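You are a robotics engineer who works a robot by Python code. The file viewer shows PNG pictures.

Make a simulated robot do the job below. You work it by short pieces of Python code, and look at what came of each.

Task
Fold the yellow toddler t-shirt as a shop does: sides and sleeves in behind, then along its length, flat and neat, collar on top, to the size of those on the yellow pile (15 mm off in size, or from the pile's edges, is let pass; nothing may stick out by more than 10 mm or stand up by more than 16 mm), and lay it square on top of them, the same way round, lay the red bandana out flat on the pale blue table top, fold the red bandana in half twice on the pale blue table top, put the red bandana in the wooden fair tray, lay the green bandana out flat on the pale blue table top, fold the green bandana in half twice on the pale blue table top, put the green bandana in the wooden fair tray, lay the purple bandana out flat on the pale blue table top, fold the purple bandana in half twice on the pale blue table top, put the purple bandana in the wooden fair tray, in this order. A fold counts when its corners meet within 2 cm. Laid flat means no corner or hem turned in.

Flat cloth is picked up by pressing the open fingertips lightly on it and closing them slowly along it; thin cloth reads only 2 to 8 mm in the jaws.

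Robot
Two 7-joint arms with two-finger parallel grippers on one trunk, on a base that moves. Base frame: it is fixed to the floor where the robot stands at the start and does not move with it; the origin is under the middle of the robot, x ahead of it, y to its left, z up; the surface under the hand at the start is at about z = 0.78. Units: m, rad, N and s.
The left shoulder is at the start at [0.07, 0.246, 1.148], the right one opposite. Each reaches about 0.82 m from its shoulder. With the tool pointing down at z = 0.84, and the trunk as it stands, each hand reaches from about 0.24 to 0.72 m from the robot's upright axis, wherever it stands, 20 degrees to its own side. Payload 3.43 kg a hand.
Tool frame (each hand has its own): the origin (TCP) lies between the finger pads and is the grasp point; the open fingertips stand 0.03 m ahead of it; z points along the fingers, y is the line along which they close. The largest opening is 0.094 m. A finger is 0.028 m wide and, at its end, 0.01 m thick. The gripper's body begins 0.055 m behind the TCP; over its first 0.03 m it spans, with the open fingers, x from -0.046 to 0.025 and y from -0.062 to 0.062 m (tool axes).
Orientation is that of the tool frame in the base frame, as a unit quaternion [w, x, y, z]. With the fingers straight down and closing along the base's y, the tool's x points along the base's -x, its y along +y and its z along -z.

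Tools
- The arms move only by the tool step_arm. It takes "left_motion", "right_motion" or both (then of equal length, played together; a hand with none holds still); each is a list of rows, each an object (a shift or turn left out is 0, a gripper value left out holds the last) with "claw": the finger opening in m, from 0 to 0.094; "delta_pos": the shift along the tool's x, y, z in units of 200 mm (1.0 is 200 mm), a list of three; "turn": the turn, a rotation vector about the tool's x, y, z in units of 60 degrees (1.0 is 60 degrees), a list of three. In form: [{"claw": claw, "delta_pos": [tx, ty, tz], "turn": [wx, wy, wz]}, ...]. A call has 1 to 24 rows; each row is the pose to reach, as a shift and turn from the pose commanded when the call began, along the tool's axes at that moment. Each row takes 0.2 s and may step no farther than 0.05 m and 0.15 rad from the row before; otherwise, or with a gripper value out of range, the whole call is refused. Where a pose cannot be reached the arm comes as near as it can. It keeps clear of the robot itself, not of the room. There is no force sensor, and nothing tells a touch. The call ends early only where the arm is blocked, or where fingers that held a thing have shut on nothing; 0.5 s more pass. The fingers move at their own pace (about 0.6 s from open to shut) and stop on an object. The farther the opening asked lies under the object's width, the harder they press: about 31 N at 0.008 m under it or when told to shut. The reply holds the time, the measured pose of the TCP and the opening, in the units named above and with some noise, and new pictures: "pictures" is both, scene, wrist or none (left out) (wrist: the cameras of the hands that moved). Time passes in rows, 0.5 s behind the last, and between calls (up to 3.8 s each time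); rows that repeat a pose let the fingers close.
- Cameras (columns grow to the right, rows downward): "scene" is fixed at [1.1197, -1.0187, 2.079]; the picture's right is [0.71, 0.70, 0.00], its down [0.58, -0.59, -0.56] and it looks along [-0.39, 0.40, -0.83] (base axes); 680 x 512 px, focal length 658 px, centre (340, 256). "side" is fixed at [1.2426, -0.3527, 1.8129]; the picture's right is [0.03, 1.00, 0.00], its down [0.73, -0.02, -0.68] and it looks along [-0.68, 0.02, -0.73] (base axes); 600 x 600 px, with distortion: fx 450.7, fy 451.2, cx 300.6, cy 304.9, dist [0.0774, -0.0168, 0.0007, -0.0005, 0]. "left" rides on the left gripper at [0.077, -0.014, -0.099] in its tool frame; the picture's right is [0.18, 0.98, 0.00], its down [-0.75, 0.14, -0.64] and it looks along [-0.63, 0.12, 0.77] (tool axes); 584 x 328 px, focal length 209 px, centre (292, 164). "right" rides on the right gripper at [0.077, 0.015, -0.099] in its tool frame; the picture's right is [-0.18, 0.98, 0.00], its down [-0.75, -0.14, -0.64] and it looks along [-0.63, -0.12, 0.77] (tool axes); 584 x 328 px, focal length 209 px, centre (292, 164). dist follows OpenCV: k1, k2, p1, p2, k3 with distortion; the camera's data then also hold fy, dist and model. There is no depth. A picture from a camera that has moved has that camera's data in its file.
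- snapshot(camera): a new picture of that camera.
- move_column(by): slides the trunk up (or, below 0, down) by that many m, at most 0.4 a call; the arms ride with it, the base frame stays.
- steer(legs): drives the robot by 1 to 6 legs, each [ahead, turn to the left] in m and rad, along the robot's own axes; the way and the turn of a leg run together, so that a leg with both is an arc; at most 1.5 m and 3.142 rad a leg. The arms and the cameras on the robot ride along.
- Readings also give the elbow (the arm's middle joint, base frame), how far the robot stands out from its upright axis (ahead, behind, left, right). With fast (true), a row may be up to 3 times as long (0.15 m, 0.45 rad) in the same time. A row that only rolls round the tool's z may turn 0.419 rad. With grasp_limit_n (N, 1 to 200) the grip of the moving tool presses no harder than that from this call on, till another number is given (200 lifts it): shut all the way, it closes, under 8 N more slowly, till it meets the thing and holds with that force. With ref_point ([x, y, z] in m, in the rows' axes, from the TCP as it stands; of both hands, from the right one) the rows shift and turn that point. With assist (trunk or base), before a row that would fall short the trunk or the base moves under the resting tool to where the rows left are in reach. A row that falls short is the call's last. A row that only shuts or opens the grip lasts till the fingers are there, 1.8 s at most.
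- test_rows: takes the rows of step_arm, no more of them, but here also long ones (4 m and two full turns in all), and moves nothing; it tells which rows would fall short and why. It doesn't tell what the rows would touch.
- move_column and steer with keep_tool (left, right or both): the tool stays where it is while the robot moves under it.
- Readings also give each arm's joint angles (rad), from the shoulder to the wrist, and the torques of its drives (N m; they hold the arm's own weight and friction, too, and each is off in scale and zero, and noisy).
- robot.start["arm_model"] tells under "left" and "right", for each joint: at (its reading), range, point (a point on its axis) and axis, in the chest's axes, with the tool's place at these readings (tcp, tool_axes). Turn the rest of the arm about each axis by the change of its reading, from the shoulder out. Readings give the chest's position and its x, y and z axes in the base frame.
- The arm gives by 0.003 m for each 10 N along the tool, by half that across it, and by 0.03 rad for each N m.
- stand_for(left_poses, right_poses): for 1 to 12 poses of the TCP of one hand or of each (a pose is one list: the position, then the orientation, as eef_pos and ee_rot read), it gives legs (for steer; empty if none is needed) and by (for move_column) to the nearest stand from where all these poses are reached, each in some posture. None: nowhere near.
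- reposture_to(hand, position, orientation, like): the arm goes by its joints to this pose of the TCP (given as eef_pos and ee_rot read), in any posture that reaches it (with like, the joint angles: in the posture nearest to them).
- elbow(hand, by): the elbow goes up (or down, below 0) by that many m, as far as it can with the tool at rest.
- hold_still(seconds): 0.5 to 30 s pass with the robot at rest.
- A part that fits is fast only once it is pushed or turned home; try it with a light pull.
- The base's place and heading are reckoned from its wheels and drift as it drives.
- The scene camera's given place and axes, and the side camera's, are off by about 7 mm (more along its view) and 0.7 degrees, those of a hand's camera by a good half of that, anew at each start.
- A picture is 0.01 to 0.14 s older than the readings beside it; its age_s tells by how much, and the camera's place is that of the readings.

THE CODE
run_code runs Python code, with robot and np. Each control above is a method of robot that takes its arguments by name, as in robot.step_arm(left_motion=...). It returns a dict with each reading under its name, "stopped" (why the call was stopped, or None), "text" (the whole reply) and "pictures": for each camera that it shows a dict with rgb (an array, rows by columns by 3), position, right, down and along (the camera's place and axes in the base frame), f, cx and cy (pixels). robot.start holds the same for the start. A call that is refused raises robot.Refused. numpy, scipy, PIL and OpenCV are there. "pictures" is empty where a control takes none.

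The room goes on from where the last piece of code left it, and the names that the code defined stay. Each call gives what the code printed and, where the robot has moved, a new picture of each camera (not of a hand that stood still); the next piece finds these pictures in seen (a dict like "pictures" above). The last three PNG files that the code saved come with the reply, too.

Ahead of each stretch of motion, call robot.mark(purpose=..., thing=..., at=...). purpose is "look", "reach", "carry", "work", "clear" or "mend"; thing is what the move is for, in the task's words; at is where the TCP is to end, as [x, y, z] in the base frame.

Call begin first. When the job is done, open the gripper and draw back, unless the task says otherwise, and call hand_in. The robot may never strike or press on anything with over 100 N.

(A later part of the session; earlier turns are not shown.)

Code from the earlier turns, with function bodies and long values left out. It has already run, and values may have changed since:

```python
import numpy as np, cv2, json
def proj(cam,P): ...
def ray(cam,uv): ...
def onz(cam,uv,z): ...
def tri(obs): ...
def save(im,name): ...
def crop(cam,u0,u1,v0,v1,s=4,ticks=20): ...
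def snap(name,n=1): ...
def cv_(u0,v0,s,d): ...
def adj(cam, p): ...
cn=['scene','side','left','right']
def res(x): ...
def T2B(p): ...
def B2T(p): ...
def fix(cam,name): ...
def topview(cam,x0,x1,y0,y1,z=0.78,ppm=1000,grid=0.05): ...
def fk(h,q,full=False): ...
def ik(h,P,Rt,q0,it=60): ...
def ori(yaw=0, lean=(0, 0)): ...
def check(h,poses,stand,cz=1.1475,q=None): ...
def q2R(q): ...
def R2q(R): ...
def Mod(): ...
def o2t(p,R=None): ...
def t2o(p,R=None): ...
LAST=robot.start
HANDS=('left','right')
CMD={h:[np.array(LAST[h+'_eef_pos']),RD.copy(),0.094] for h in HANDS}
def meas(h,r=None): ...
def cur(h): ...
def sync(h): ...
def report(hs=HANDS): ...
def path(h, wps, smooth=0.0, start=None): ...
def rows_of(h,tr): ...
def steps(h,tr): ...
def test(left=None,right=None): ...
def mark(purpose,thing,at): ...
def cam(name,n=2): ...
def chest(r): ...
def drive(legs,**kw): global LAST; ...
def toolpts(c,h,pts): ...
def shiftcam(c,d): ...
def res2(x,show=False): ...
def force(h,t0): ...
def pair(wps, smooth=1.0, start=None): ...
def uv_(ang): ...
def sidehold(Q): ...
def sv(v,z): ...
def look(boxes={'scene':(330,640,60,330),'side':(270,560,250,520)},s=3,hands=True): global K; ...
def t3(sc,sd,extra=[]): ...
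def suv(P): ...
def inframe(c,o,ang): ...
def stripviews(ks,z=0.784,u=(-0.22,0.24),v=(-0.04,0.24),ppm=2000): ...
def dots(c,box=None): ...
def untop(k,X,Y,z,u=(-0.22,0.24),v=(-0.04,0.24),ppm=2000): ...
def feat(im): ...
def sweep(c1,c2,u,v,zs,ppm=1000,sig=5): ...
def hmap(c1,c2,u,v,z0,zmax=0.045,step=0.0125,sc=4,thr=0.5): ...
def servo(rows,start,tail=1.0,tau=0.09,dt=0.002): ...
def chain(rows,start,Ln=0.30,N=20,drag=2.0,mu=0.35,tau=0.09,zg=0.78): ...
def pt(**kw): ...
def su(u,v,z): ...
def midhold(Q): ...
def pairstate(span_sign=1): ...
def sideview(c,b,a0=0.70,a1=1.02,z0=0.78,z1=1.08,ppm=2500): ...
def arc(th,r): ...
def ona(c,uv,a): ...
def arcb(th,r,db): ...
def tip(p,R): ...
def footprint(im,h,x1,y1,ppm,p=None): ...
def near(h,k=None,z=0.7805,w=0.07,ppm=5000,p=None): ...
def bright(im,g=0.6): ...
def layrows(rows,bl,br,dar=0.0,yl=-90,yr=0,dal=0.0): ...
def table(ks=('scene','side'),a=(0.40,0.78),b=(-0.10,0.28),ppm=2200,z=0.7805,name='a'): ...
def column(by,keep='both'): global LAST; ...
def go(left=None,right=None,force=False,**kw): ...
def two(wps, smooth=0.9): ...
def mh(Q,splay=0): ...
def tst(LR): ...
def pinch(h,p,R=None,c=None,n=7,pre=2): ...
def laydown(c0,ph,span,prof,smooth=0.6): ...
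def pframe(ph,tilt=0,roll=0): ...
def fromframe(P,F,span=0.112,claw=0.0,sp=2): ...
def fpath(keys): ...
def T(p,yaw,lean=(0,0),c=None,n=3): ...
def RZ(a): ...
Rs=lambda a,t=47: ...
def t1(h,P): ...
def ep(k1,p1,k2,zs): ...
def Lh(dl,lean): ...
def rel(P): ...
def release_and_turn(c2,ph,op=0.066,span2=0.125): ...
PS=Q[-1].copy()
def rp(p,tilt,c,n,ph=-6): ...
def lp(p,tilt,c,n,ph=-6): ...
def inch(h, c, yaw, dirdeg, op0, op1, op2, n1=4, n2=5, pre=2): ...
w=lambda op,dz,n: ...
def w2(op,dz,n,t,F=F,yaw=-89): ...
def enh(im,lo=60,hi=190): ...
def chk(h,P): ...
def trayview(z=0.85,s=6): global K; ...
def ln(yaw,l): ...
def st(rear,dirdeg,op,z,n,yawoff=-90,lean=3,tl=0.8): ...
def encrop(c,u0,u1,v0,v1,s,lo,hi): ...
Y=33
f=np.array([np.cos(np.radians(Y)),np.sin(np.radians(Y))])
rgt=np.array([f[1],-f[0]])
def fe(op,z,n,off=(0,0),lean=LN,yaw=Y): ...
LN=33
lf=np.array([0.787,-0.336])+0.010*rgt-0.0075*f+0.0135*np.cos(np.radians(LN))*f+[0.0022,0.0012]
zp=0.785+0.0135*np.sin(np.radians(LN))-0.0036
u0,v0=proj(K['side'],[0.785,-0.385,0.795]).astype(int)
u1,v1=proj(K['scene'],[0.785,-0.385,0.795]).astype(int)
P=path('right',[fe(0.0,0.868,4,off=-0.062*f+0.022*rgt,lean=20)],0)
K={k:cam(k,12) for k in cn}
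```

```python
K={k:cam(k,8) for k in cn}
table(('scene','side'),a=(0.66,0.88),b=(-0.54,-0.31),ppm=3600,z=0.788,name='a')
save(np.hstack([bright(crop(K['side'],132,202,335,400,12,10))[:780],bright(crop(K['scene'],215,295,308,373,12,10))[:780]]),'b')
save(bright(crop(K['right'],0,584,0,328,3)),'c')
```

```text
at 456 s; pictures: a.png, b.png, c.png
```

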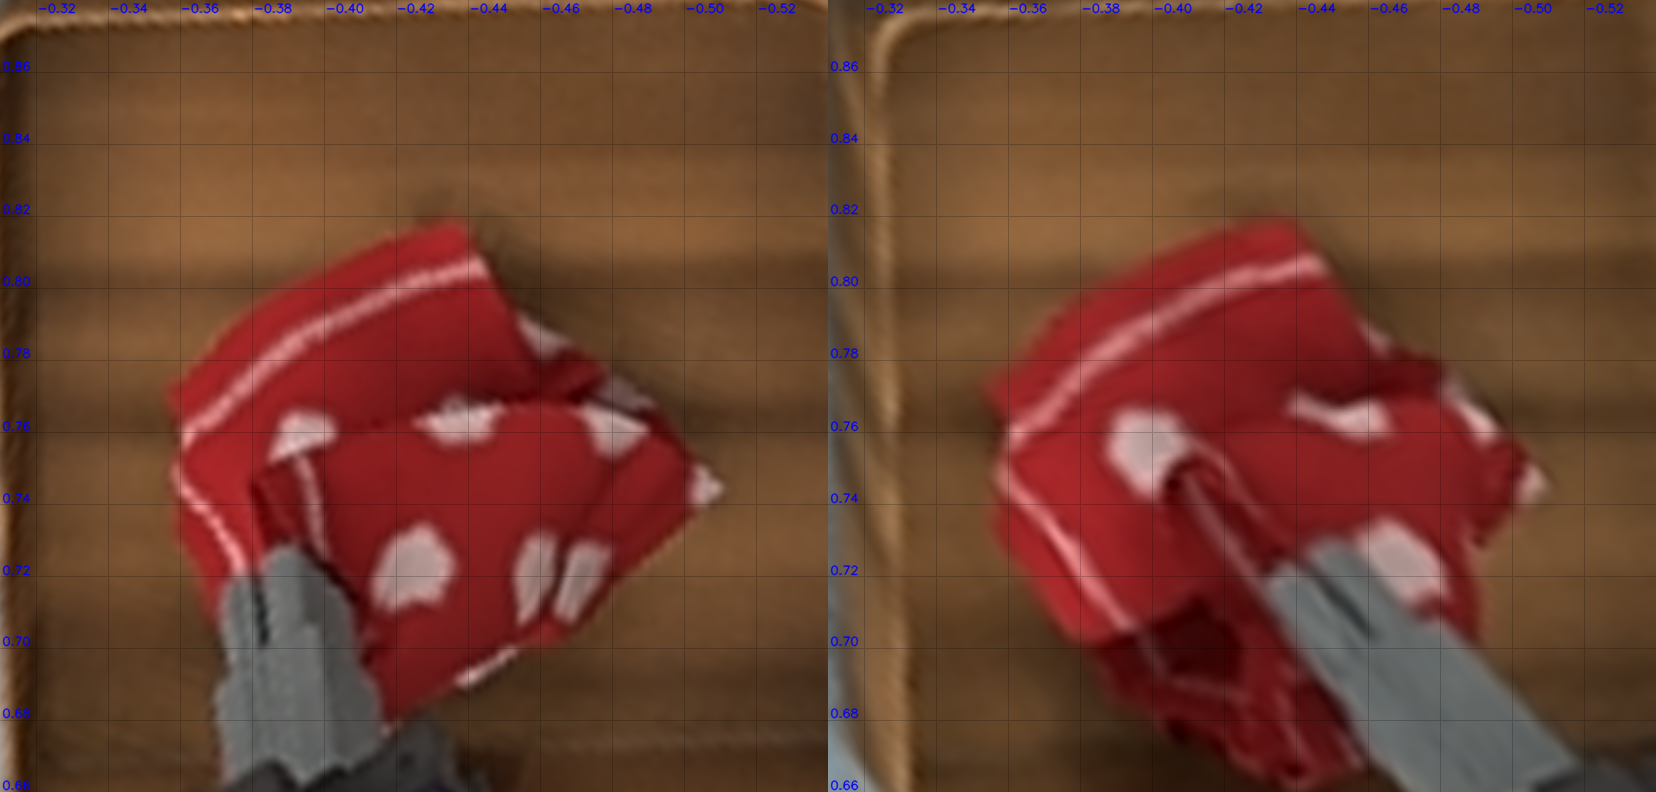

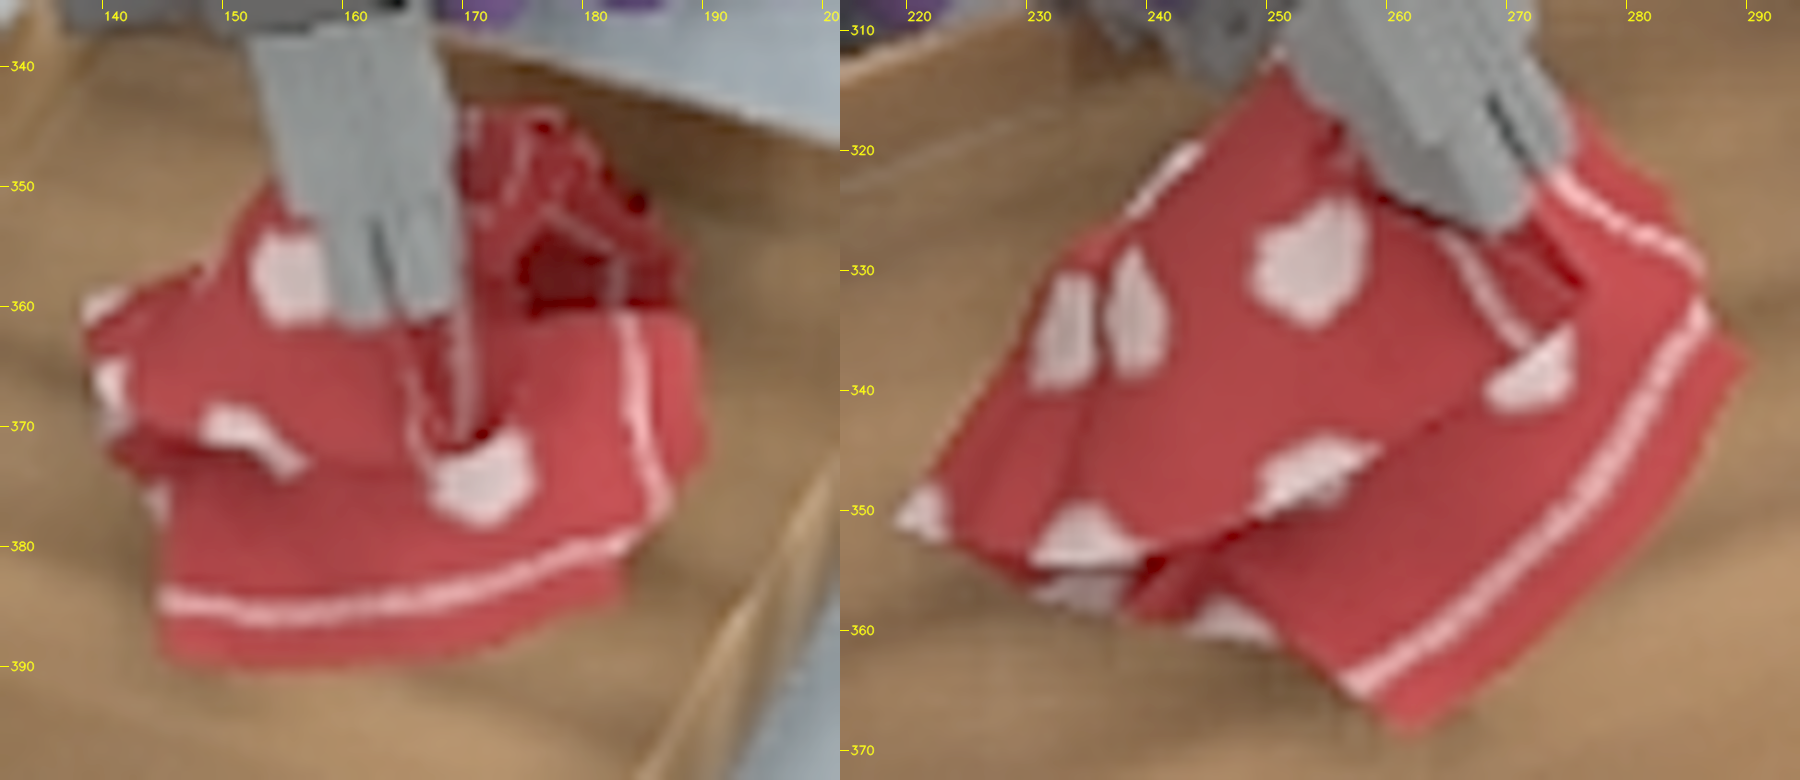

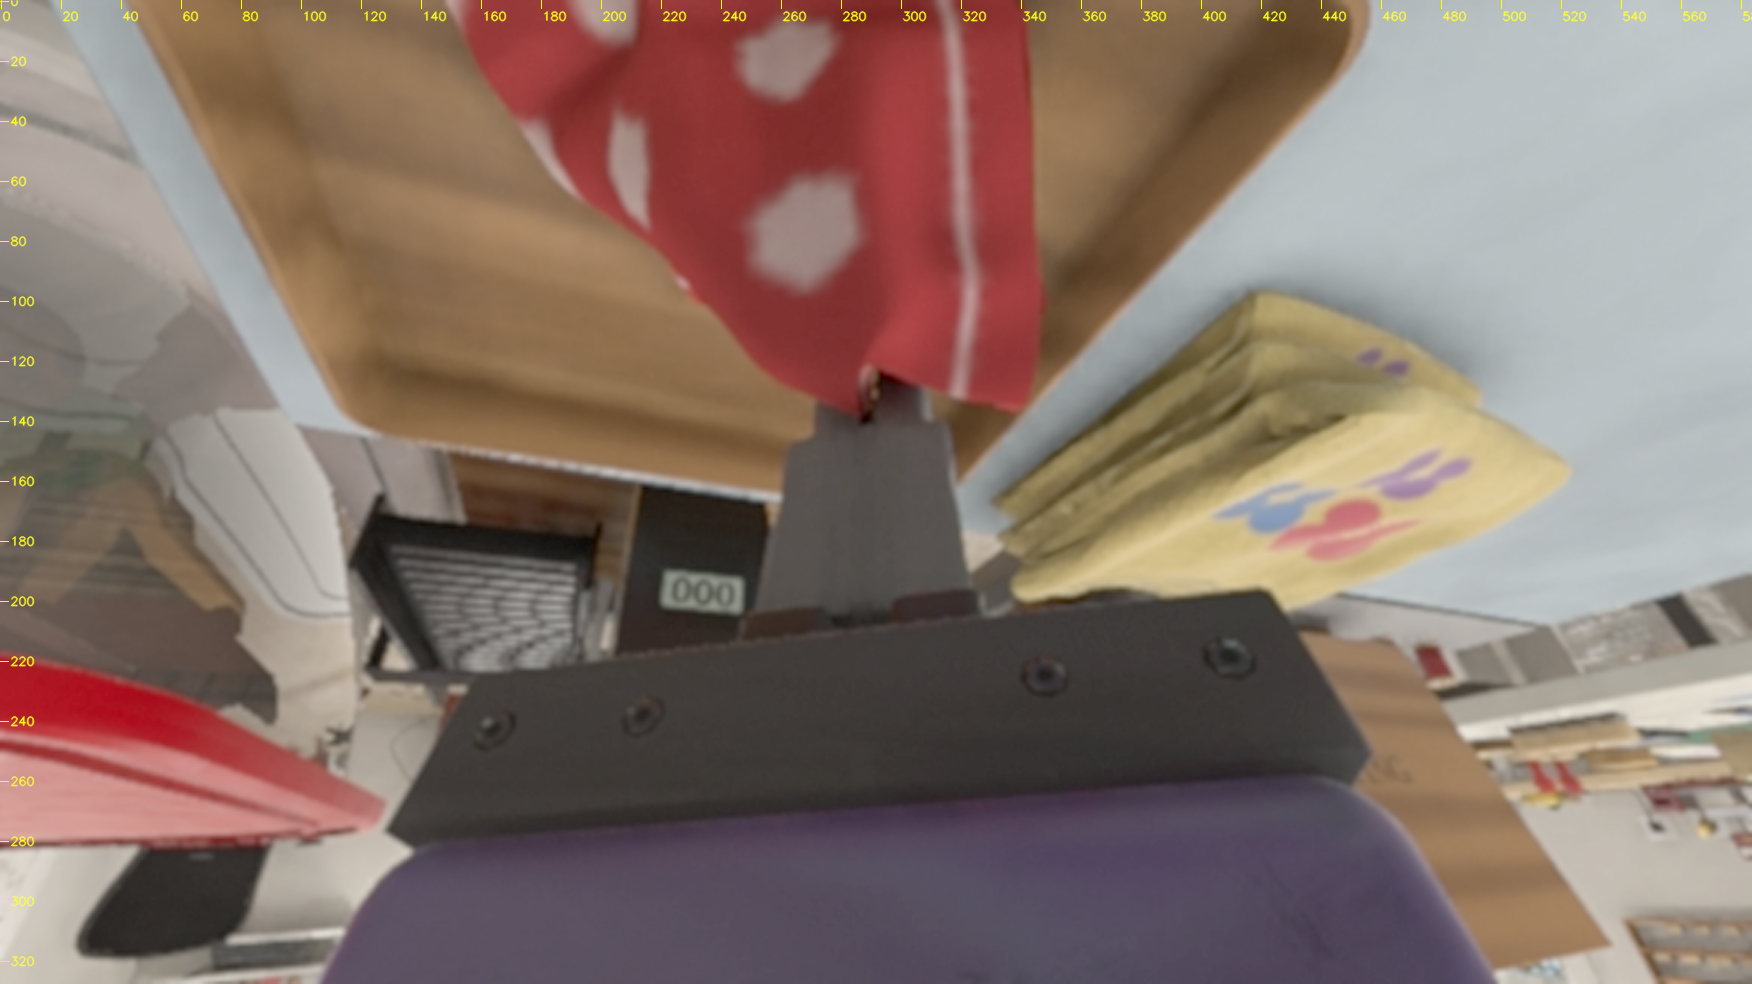

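```python
import linecache
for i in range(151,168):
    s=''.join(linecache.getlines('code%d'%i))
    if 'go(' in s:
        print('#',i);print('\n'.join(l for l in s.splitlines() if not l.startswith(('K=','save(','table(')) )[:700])
save(np.hstack([cv2.resize(K['scene']['rgb'],None,fx=1.4,fy=1.4),cv2.resize(K['side']['rgb'],(717,717))]),'a')
save(topview(K['side'],0.36,1.0,-0.62,0.52,0.782,1500,0.05),'b')
```

```text
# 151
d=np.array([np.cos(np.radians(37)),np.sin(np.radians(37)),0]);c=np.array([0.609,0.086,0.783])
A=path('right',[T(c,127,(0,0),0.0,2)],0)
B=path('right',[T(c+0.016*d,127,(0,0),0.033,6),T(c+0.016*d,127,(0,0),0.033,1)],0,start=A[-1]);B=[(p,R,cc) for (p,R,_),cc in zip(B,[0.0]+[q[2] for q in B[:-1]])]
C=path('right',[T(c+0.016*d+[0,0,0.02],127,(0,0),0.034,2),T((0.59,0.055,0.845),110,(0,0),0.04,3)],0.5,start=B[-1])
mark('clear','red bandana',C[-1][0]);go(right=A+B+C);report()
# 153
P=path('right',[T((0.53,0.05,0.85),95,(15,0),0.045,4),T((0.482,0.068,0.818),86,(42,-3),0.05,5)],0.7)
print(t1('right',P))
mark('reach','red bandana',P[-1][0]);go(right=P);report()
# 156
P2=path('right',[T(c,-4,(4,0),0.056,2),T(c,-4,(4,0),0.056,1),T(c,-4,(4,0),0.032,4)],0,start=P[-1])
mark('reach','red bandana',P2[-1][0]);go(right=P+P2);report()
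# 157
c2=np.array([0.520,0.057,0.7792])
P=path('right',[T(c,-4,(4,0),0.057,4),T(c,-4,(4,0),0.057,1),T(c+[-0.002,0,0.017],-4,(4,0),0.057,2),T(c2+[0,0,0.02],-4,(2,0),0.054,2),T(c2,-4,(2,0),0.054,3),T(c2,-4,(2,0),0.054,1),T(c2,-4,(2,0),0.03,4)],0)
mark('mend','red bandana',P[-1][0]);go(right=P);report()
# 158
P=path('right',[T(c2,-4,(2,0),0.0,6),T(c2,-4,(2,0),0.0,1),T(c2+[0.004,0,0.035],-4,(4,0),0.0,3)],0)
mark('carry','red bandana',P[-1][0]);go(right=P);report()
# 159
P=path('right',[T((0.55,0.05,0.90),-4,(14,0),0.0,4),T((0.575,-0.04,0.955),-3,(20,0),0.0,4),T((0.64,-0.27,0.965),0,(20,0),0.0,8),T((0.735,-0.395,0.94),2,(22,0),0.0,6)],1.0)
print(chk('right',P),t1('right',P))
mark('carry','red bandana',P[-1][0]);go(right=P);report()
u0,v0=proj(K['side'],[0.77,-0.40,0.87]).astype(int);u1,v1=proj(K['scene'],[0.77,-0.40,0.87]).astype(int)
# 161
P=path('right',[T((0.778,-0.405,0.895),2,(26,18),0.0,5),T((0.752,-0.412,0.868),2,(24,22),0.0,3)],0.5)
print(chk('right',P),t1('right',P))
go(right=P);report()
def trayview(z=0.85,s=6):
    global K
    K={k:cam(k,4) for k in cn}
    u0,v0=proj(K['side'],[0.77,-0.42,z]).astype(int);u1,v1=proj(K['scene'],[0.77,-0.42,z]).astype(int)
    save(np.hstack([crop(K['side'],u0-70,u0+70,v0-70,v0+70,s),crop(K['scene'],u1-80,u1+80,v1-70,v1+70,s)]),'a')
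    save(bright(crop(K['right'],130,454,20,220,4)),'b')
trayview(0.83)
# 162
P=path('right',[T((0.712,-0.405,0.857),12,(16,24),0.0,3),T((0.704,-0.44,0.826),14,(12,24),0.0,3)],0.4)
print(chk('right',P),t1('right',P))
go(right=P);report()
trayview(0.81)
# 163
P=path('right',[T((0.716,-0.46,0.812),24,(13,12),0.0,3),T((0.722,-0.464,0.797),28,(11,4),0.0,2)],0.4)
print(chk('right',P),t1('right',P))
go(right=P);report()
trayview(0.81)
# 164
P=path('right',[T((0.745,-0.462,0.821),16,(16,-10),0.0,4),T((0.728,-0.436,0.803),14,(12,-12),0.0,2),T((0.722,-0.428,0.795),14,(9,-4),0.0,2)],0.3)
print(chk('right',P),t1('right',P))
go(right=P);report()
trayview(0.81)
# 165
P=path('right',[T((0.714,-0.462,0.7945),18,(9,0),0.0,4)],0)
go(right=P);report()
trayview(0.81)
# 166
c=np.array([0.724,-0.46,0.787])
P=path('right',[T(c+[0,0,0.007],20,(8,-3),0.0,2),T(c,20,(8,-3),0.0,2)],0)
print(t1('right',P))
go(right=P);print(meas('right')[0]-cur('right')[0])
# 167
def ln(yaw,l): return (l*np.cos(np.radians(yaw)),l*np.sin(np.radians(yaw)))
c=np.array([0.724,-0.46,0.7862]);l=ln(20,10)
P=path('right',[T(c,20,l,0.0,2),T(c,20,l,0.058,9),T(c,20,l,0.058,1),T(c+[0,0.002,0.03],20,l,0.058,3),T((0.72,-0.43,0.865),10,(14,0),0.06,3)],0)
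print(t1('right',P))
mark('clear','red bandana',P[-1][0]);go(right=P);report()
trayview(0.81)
at 456 s; pictures: a.png, b.png
```

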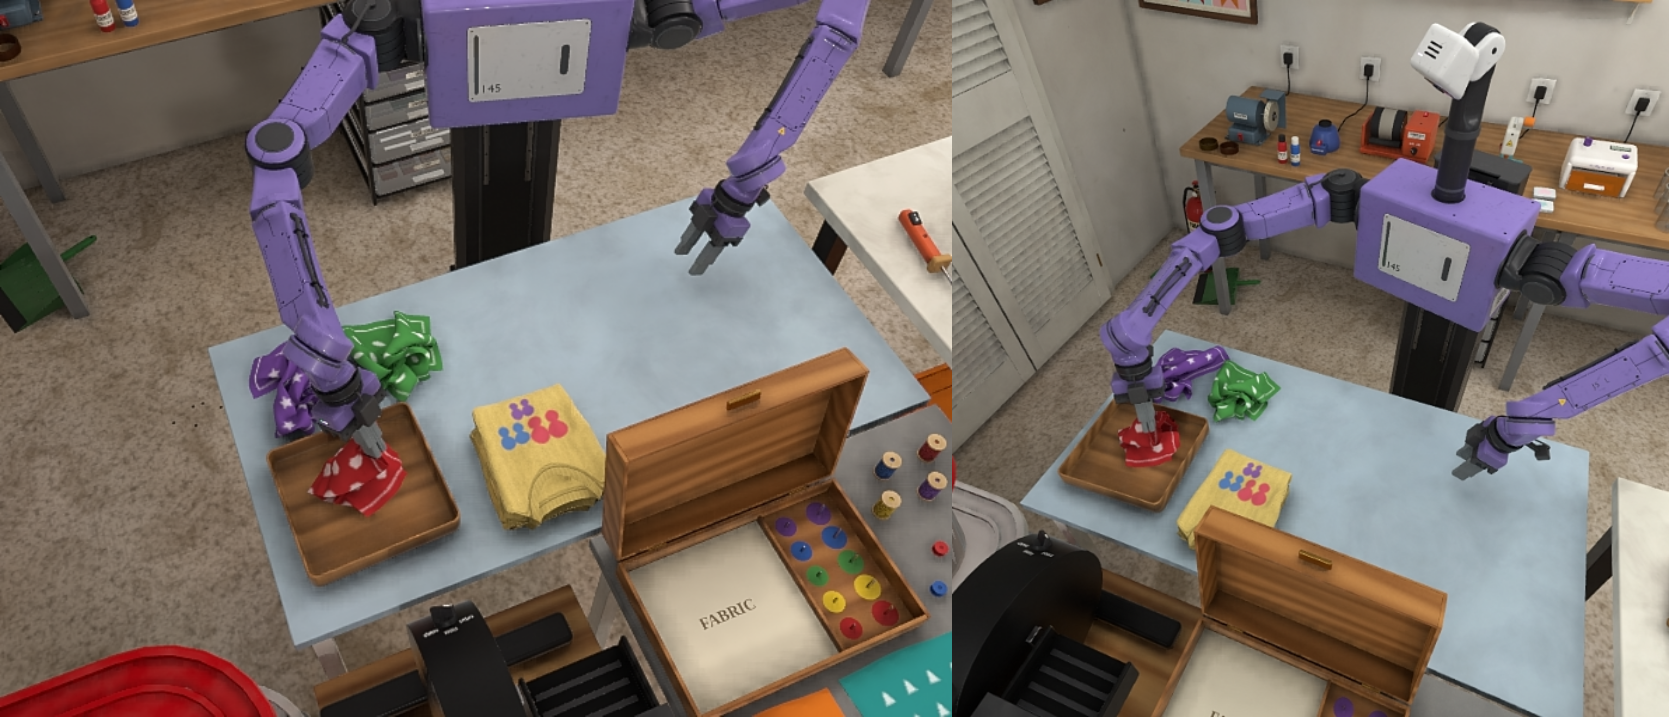

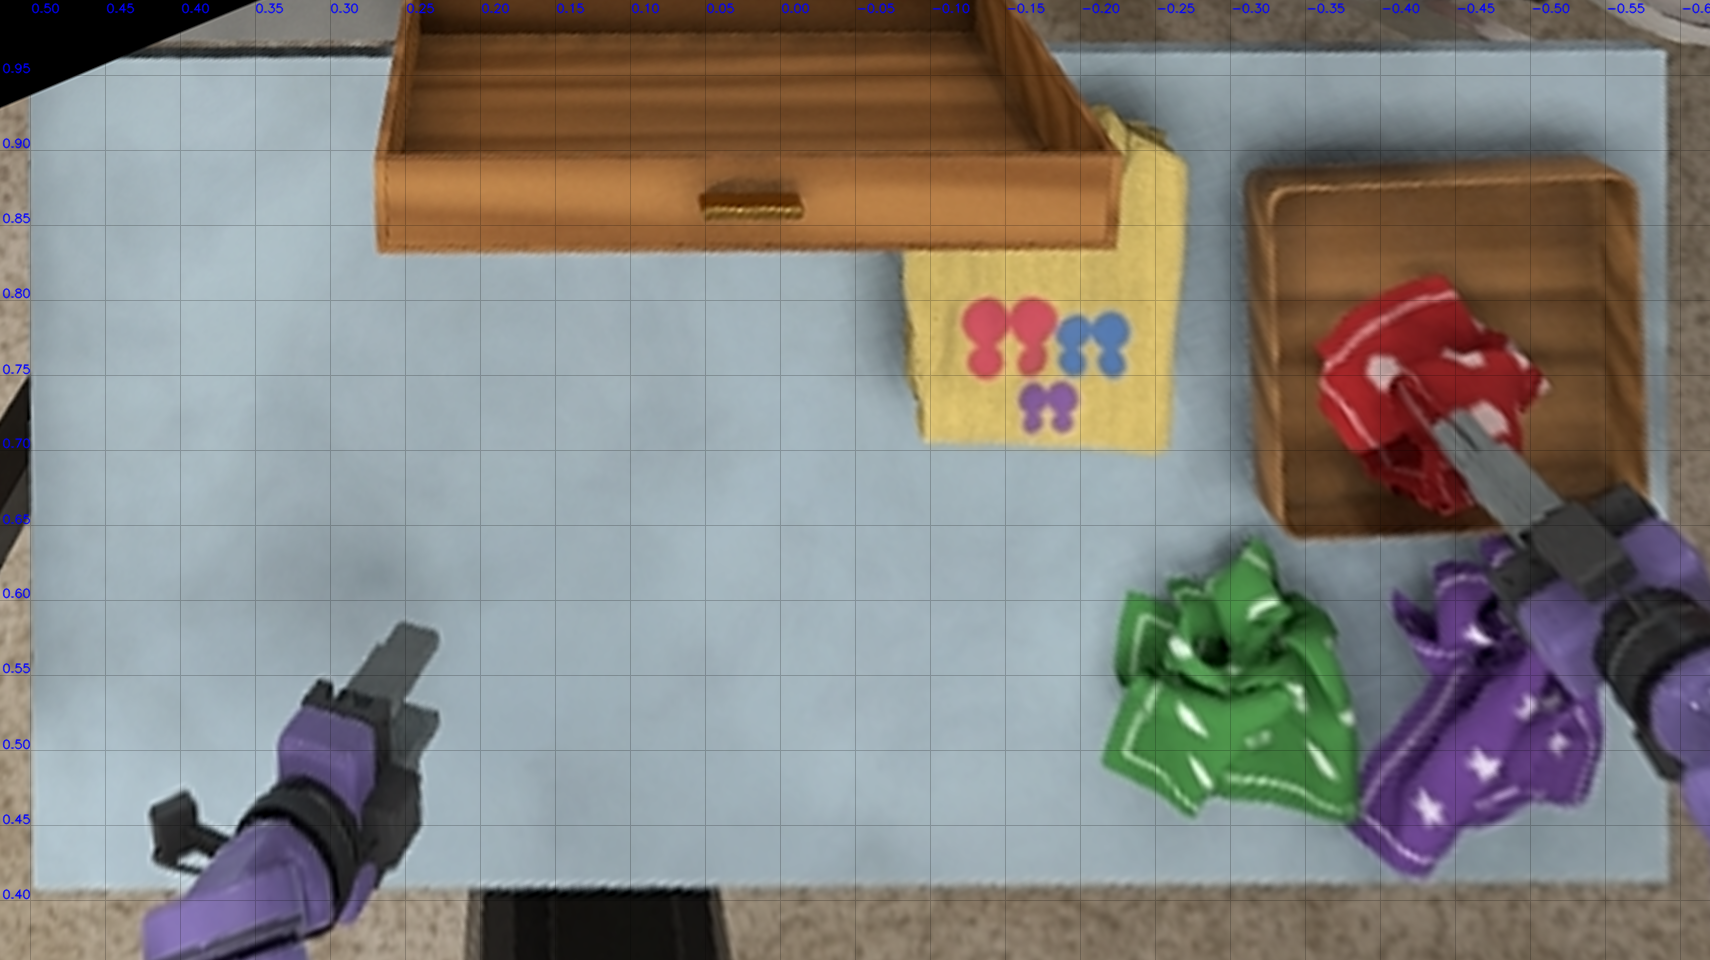

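```python
mark('mend','red bandana',(0.63,0.0,1.21))
p0,R0,_=cur('right');print(p0,CMD['left'][2])
c0=np.array(LAST['chest position'])
column(0.06,keep=None)
for h in HANDS: sync(h)
CMD['right'][2]=0.0
print(cur('right')[0],cur('left')[0],CMD['right'][2],CMD['left'][2])
Rp=path('right',[T((0.74,-0.41,1.06),30,ln(30,25),0.0,4),T((0.68,-0.37,1.17),25,ln(25,22),0.0,4),T((0.63,-0.20,1.185),20,(15,15),0.0,5),T((0.63,0.0,1.17),20,(12,22),0.0,6)],1.0)
Lp=path('left',[(None,None,None,7),T((0.60,0.22,0.93),-90,(0,-55),0.06,12)],0.8)
print(chk('right',Rp),chk('left',Lp),tst((Lp,Rp))[:300])
```

```text
[ 0.75195425 -0.40310512  0.89619078] 0.04
[0.1896, 0.0013, 1.2071] None
[ 0.75046496 -0.4040371   0.9568    ] [0.59061527 0.24660107 0.9232    ] 0.0 0.04
[0.035 0.034] [0.002 0.048] every row is in reach
at 458 s; pictures: scene, right, left, side
```

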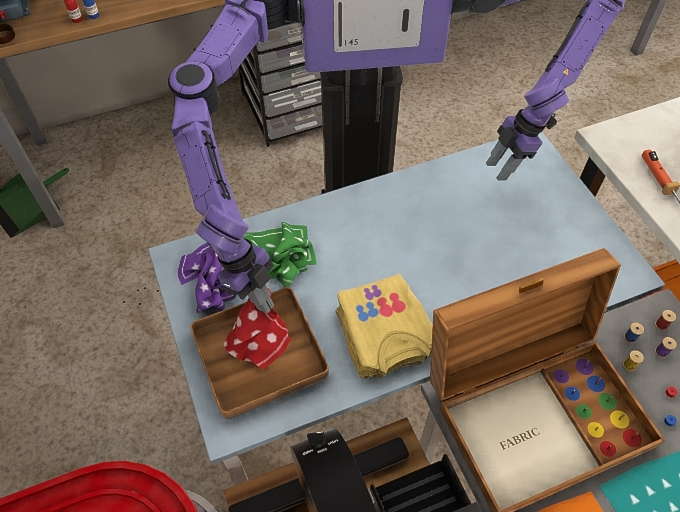

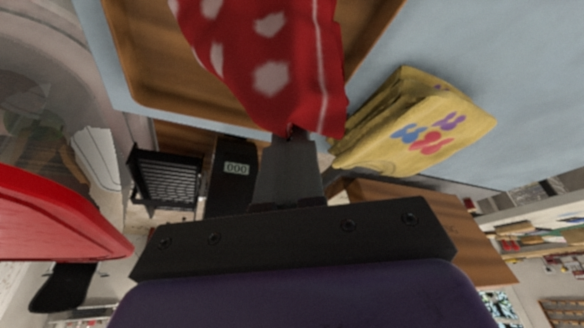

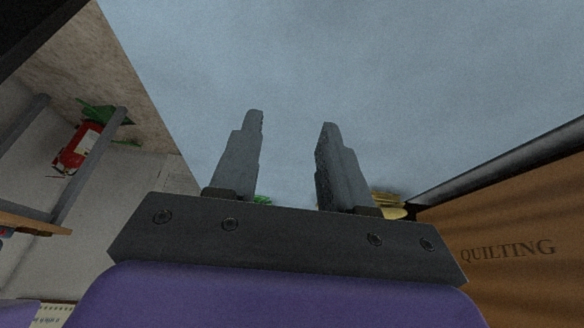

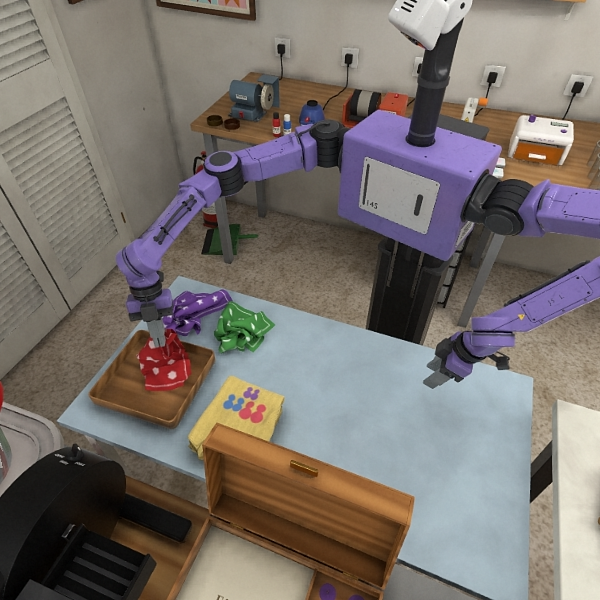

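```python
go(Lp,Rp)
def hang(p,s=5,w=80,h=90):
    global K
    K={k:cam(k,4) for k in cn}
    u0,v0=proj(K['side'],p).astype(int);u1,v1=proj(K['scene'],p).astype(int)
    v0=max(v0,h);v1=max(v1,h)
    save(np.hstack([crop(K['side'],u0-w,u0+w,v0-h,v0+h,s),crop(K['scene'],u1-w,u1+w,v1-h,v1+h,s)]),'a')
    save(np.vstack([bright(crop(K['left'],0,584,0,250,3)),bright(crop(K['right'],0,584,0,250,3))]),'b')
hang([0.63,0,1.02])
```

```text
left at [0.6005 0.2444 0.9481] off mm [ 0.5 -0.2  0.9] rot [ 0.002 -0.006 -0.003] grip 0.06 q [ 2.96  1.15 -0.54  2.18  0.24 -0.69 -2.01]
right at [ 0.6239 -0.0104  1.1959] off mm [-0.   0.7 -1.3] rot [-0.005 -0.003 -0.001] grip 0.0017 q [ 1.98  0.46  1.58  1.73 -0.72 -1.5   1.1 ]
at 468 s; pictures: scene, right, left, side, a.png, b.png
```

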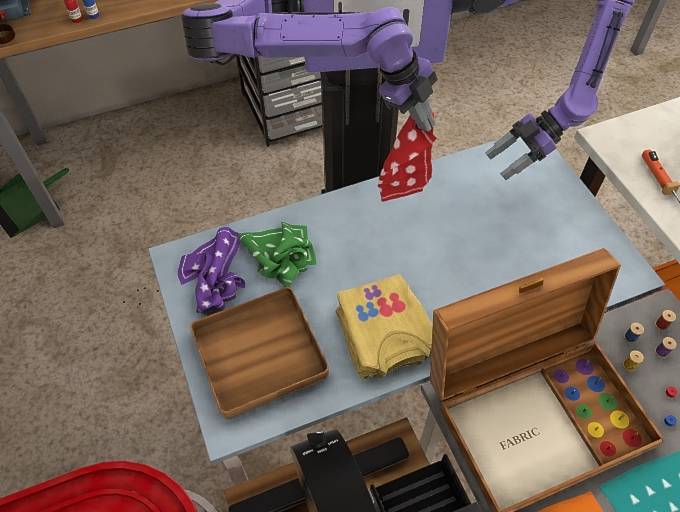

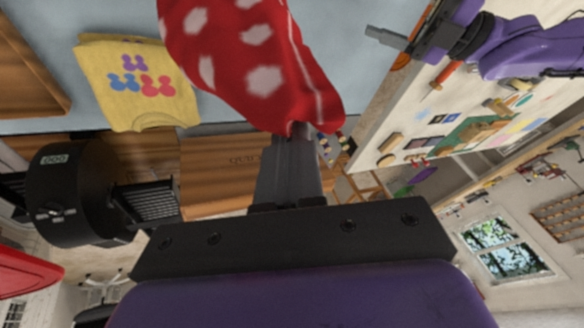

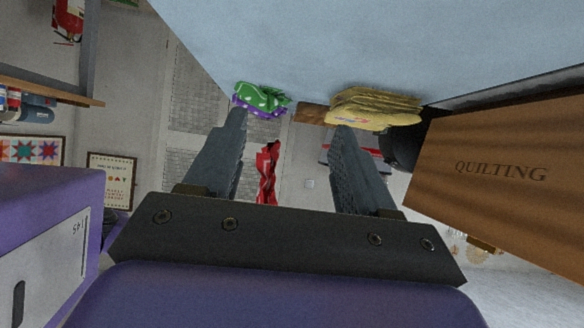

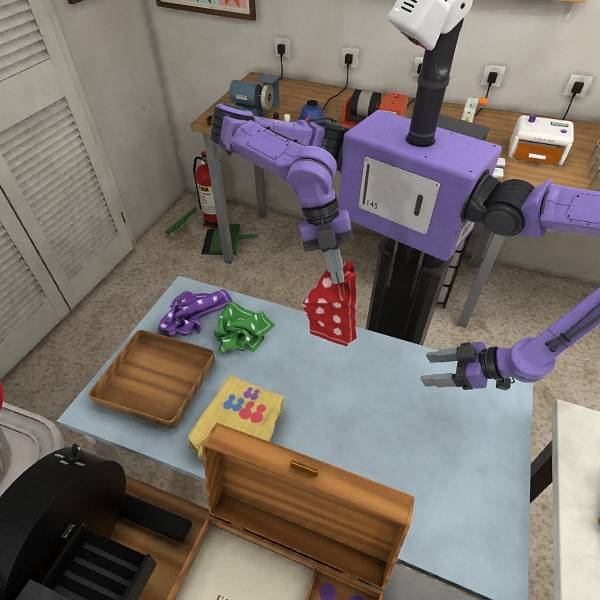

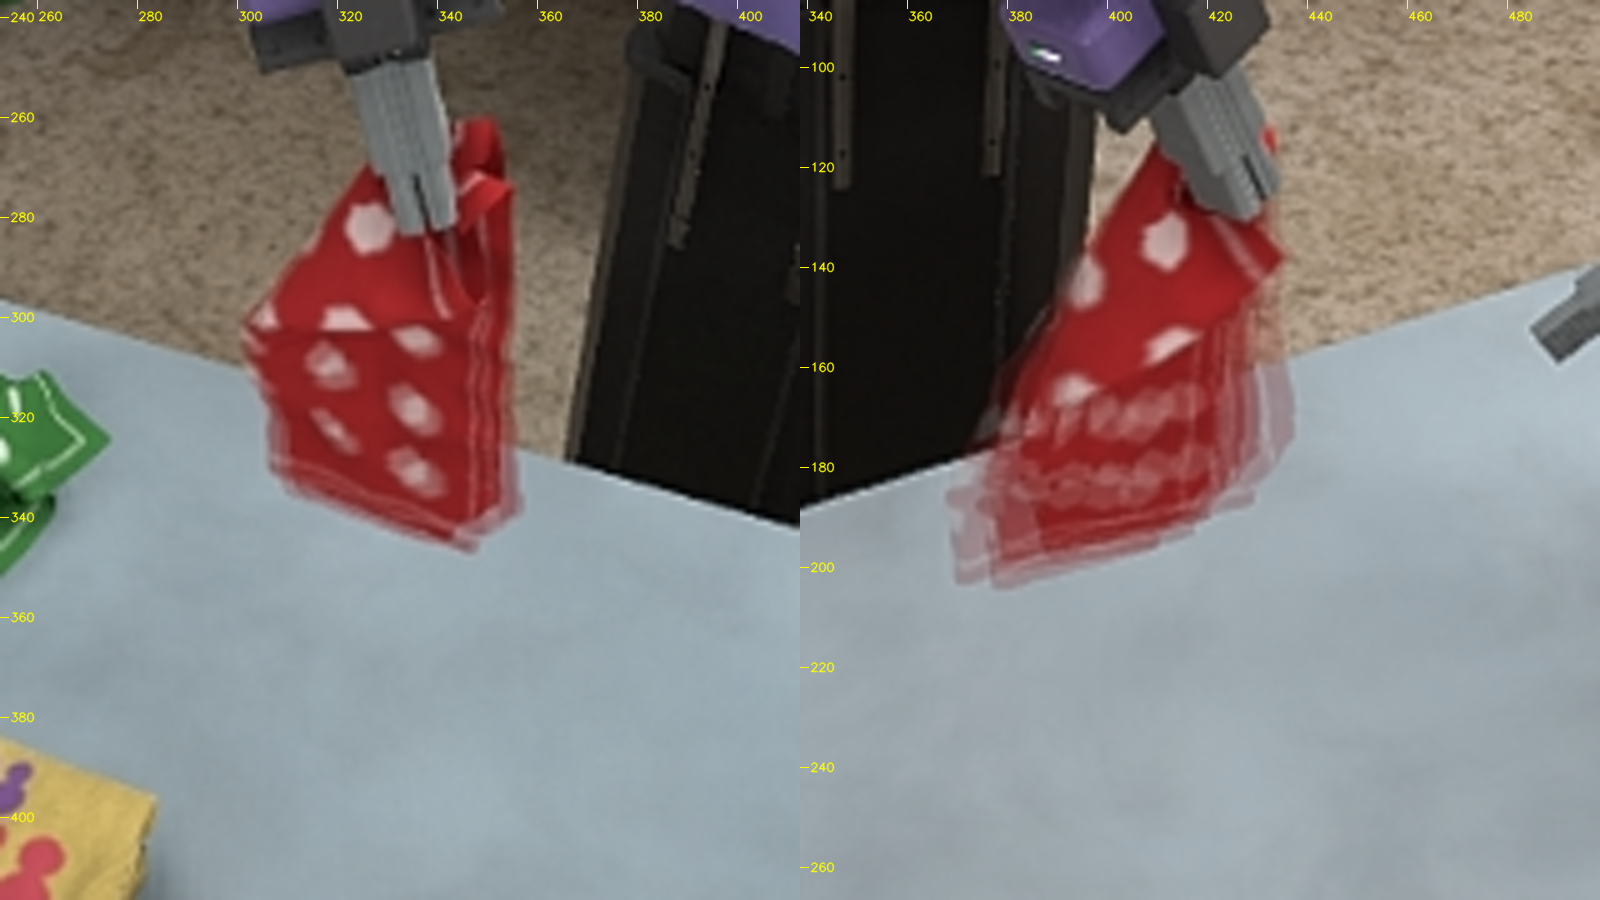

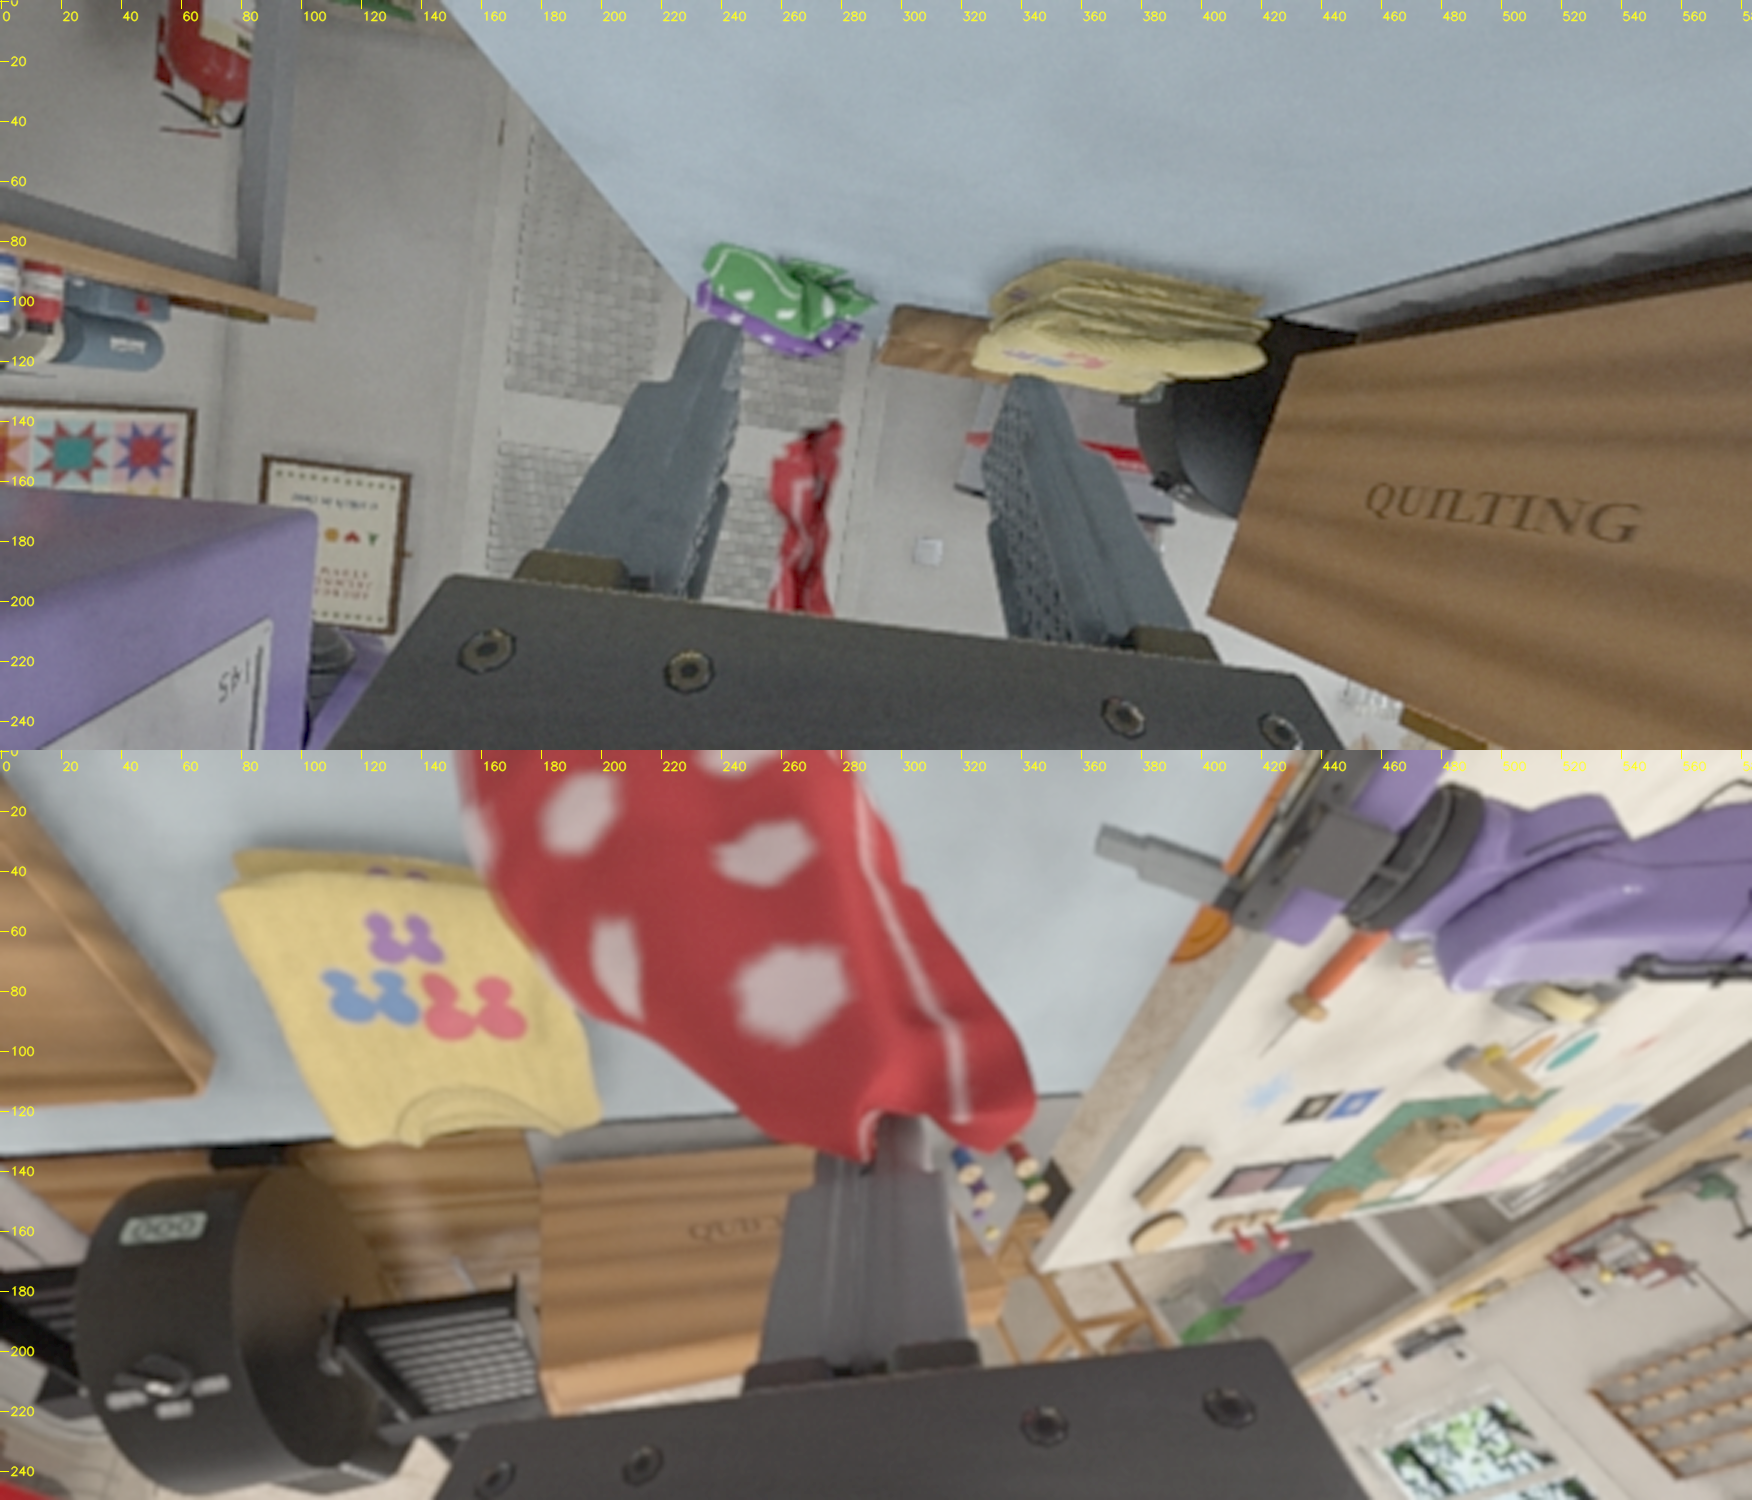

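```python
robot.hold_still(seconds=2.0)
K={k:cam(k,2) for k in cn}
save(np.hstack([bright(crop(K['side'],290,370,250,360,9,10)),bright(crop(K['scene'],360,455,100,210,9,10))]),'a')
save(np.hstack([bright(crop(K['left'],225,315,125,215,8,10)),bright(crop(K['right'],140,360,0,144,5,10))]),'b')
```

```text
at 470 s; pictures: scene, side, a.png, b.png
```

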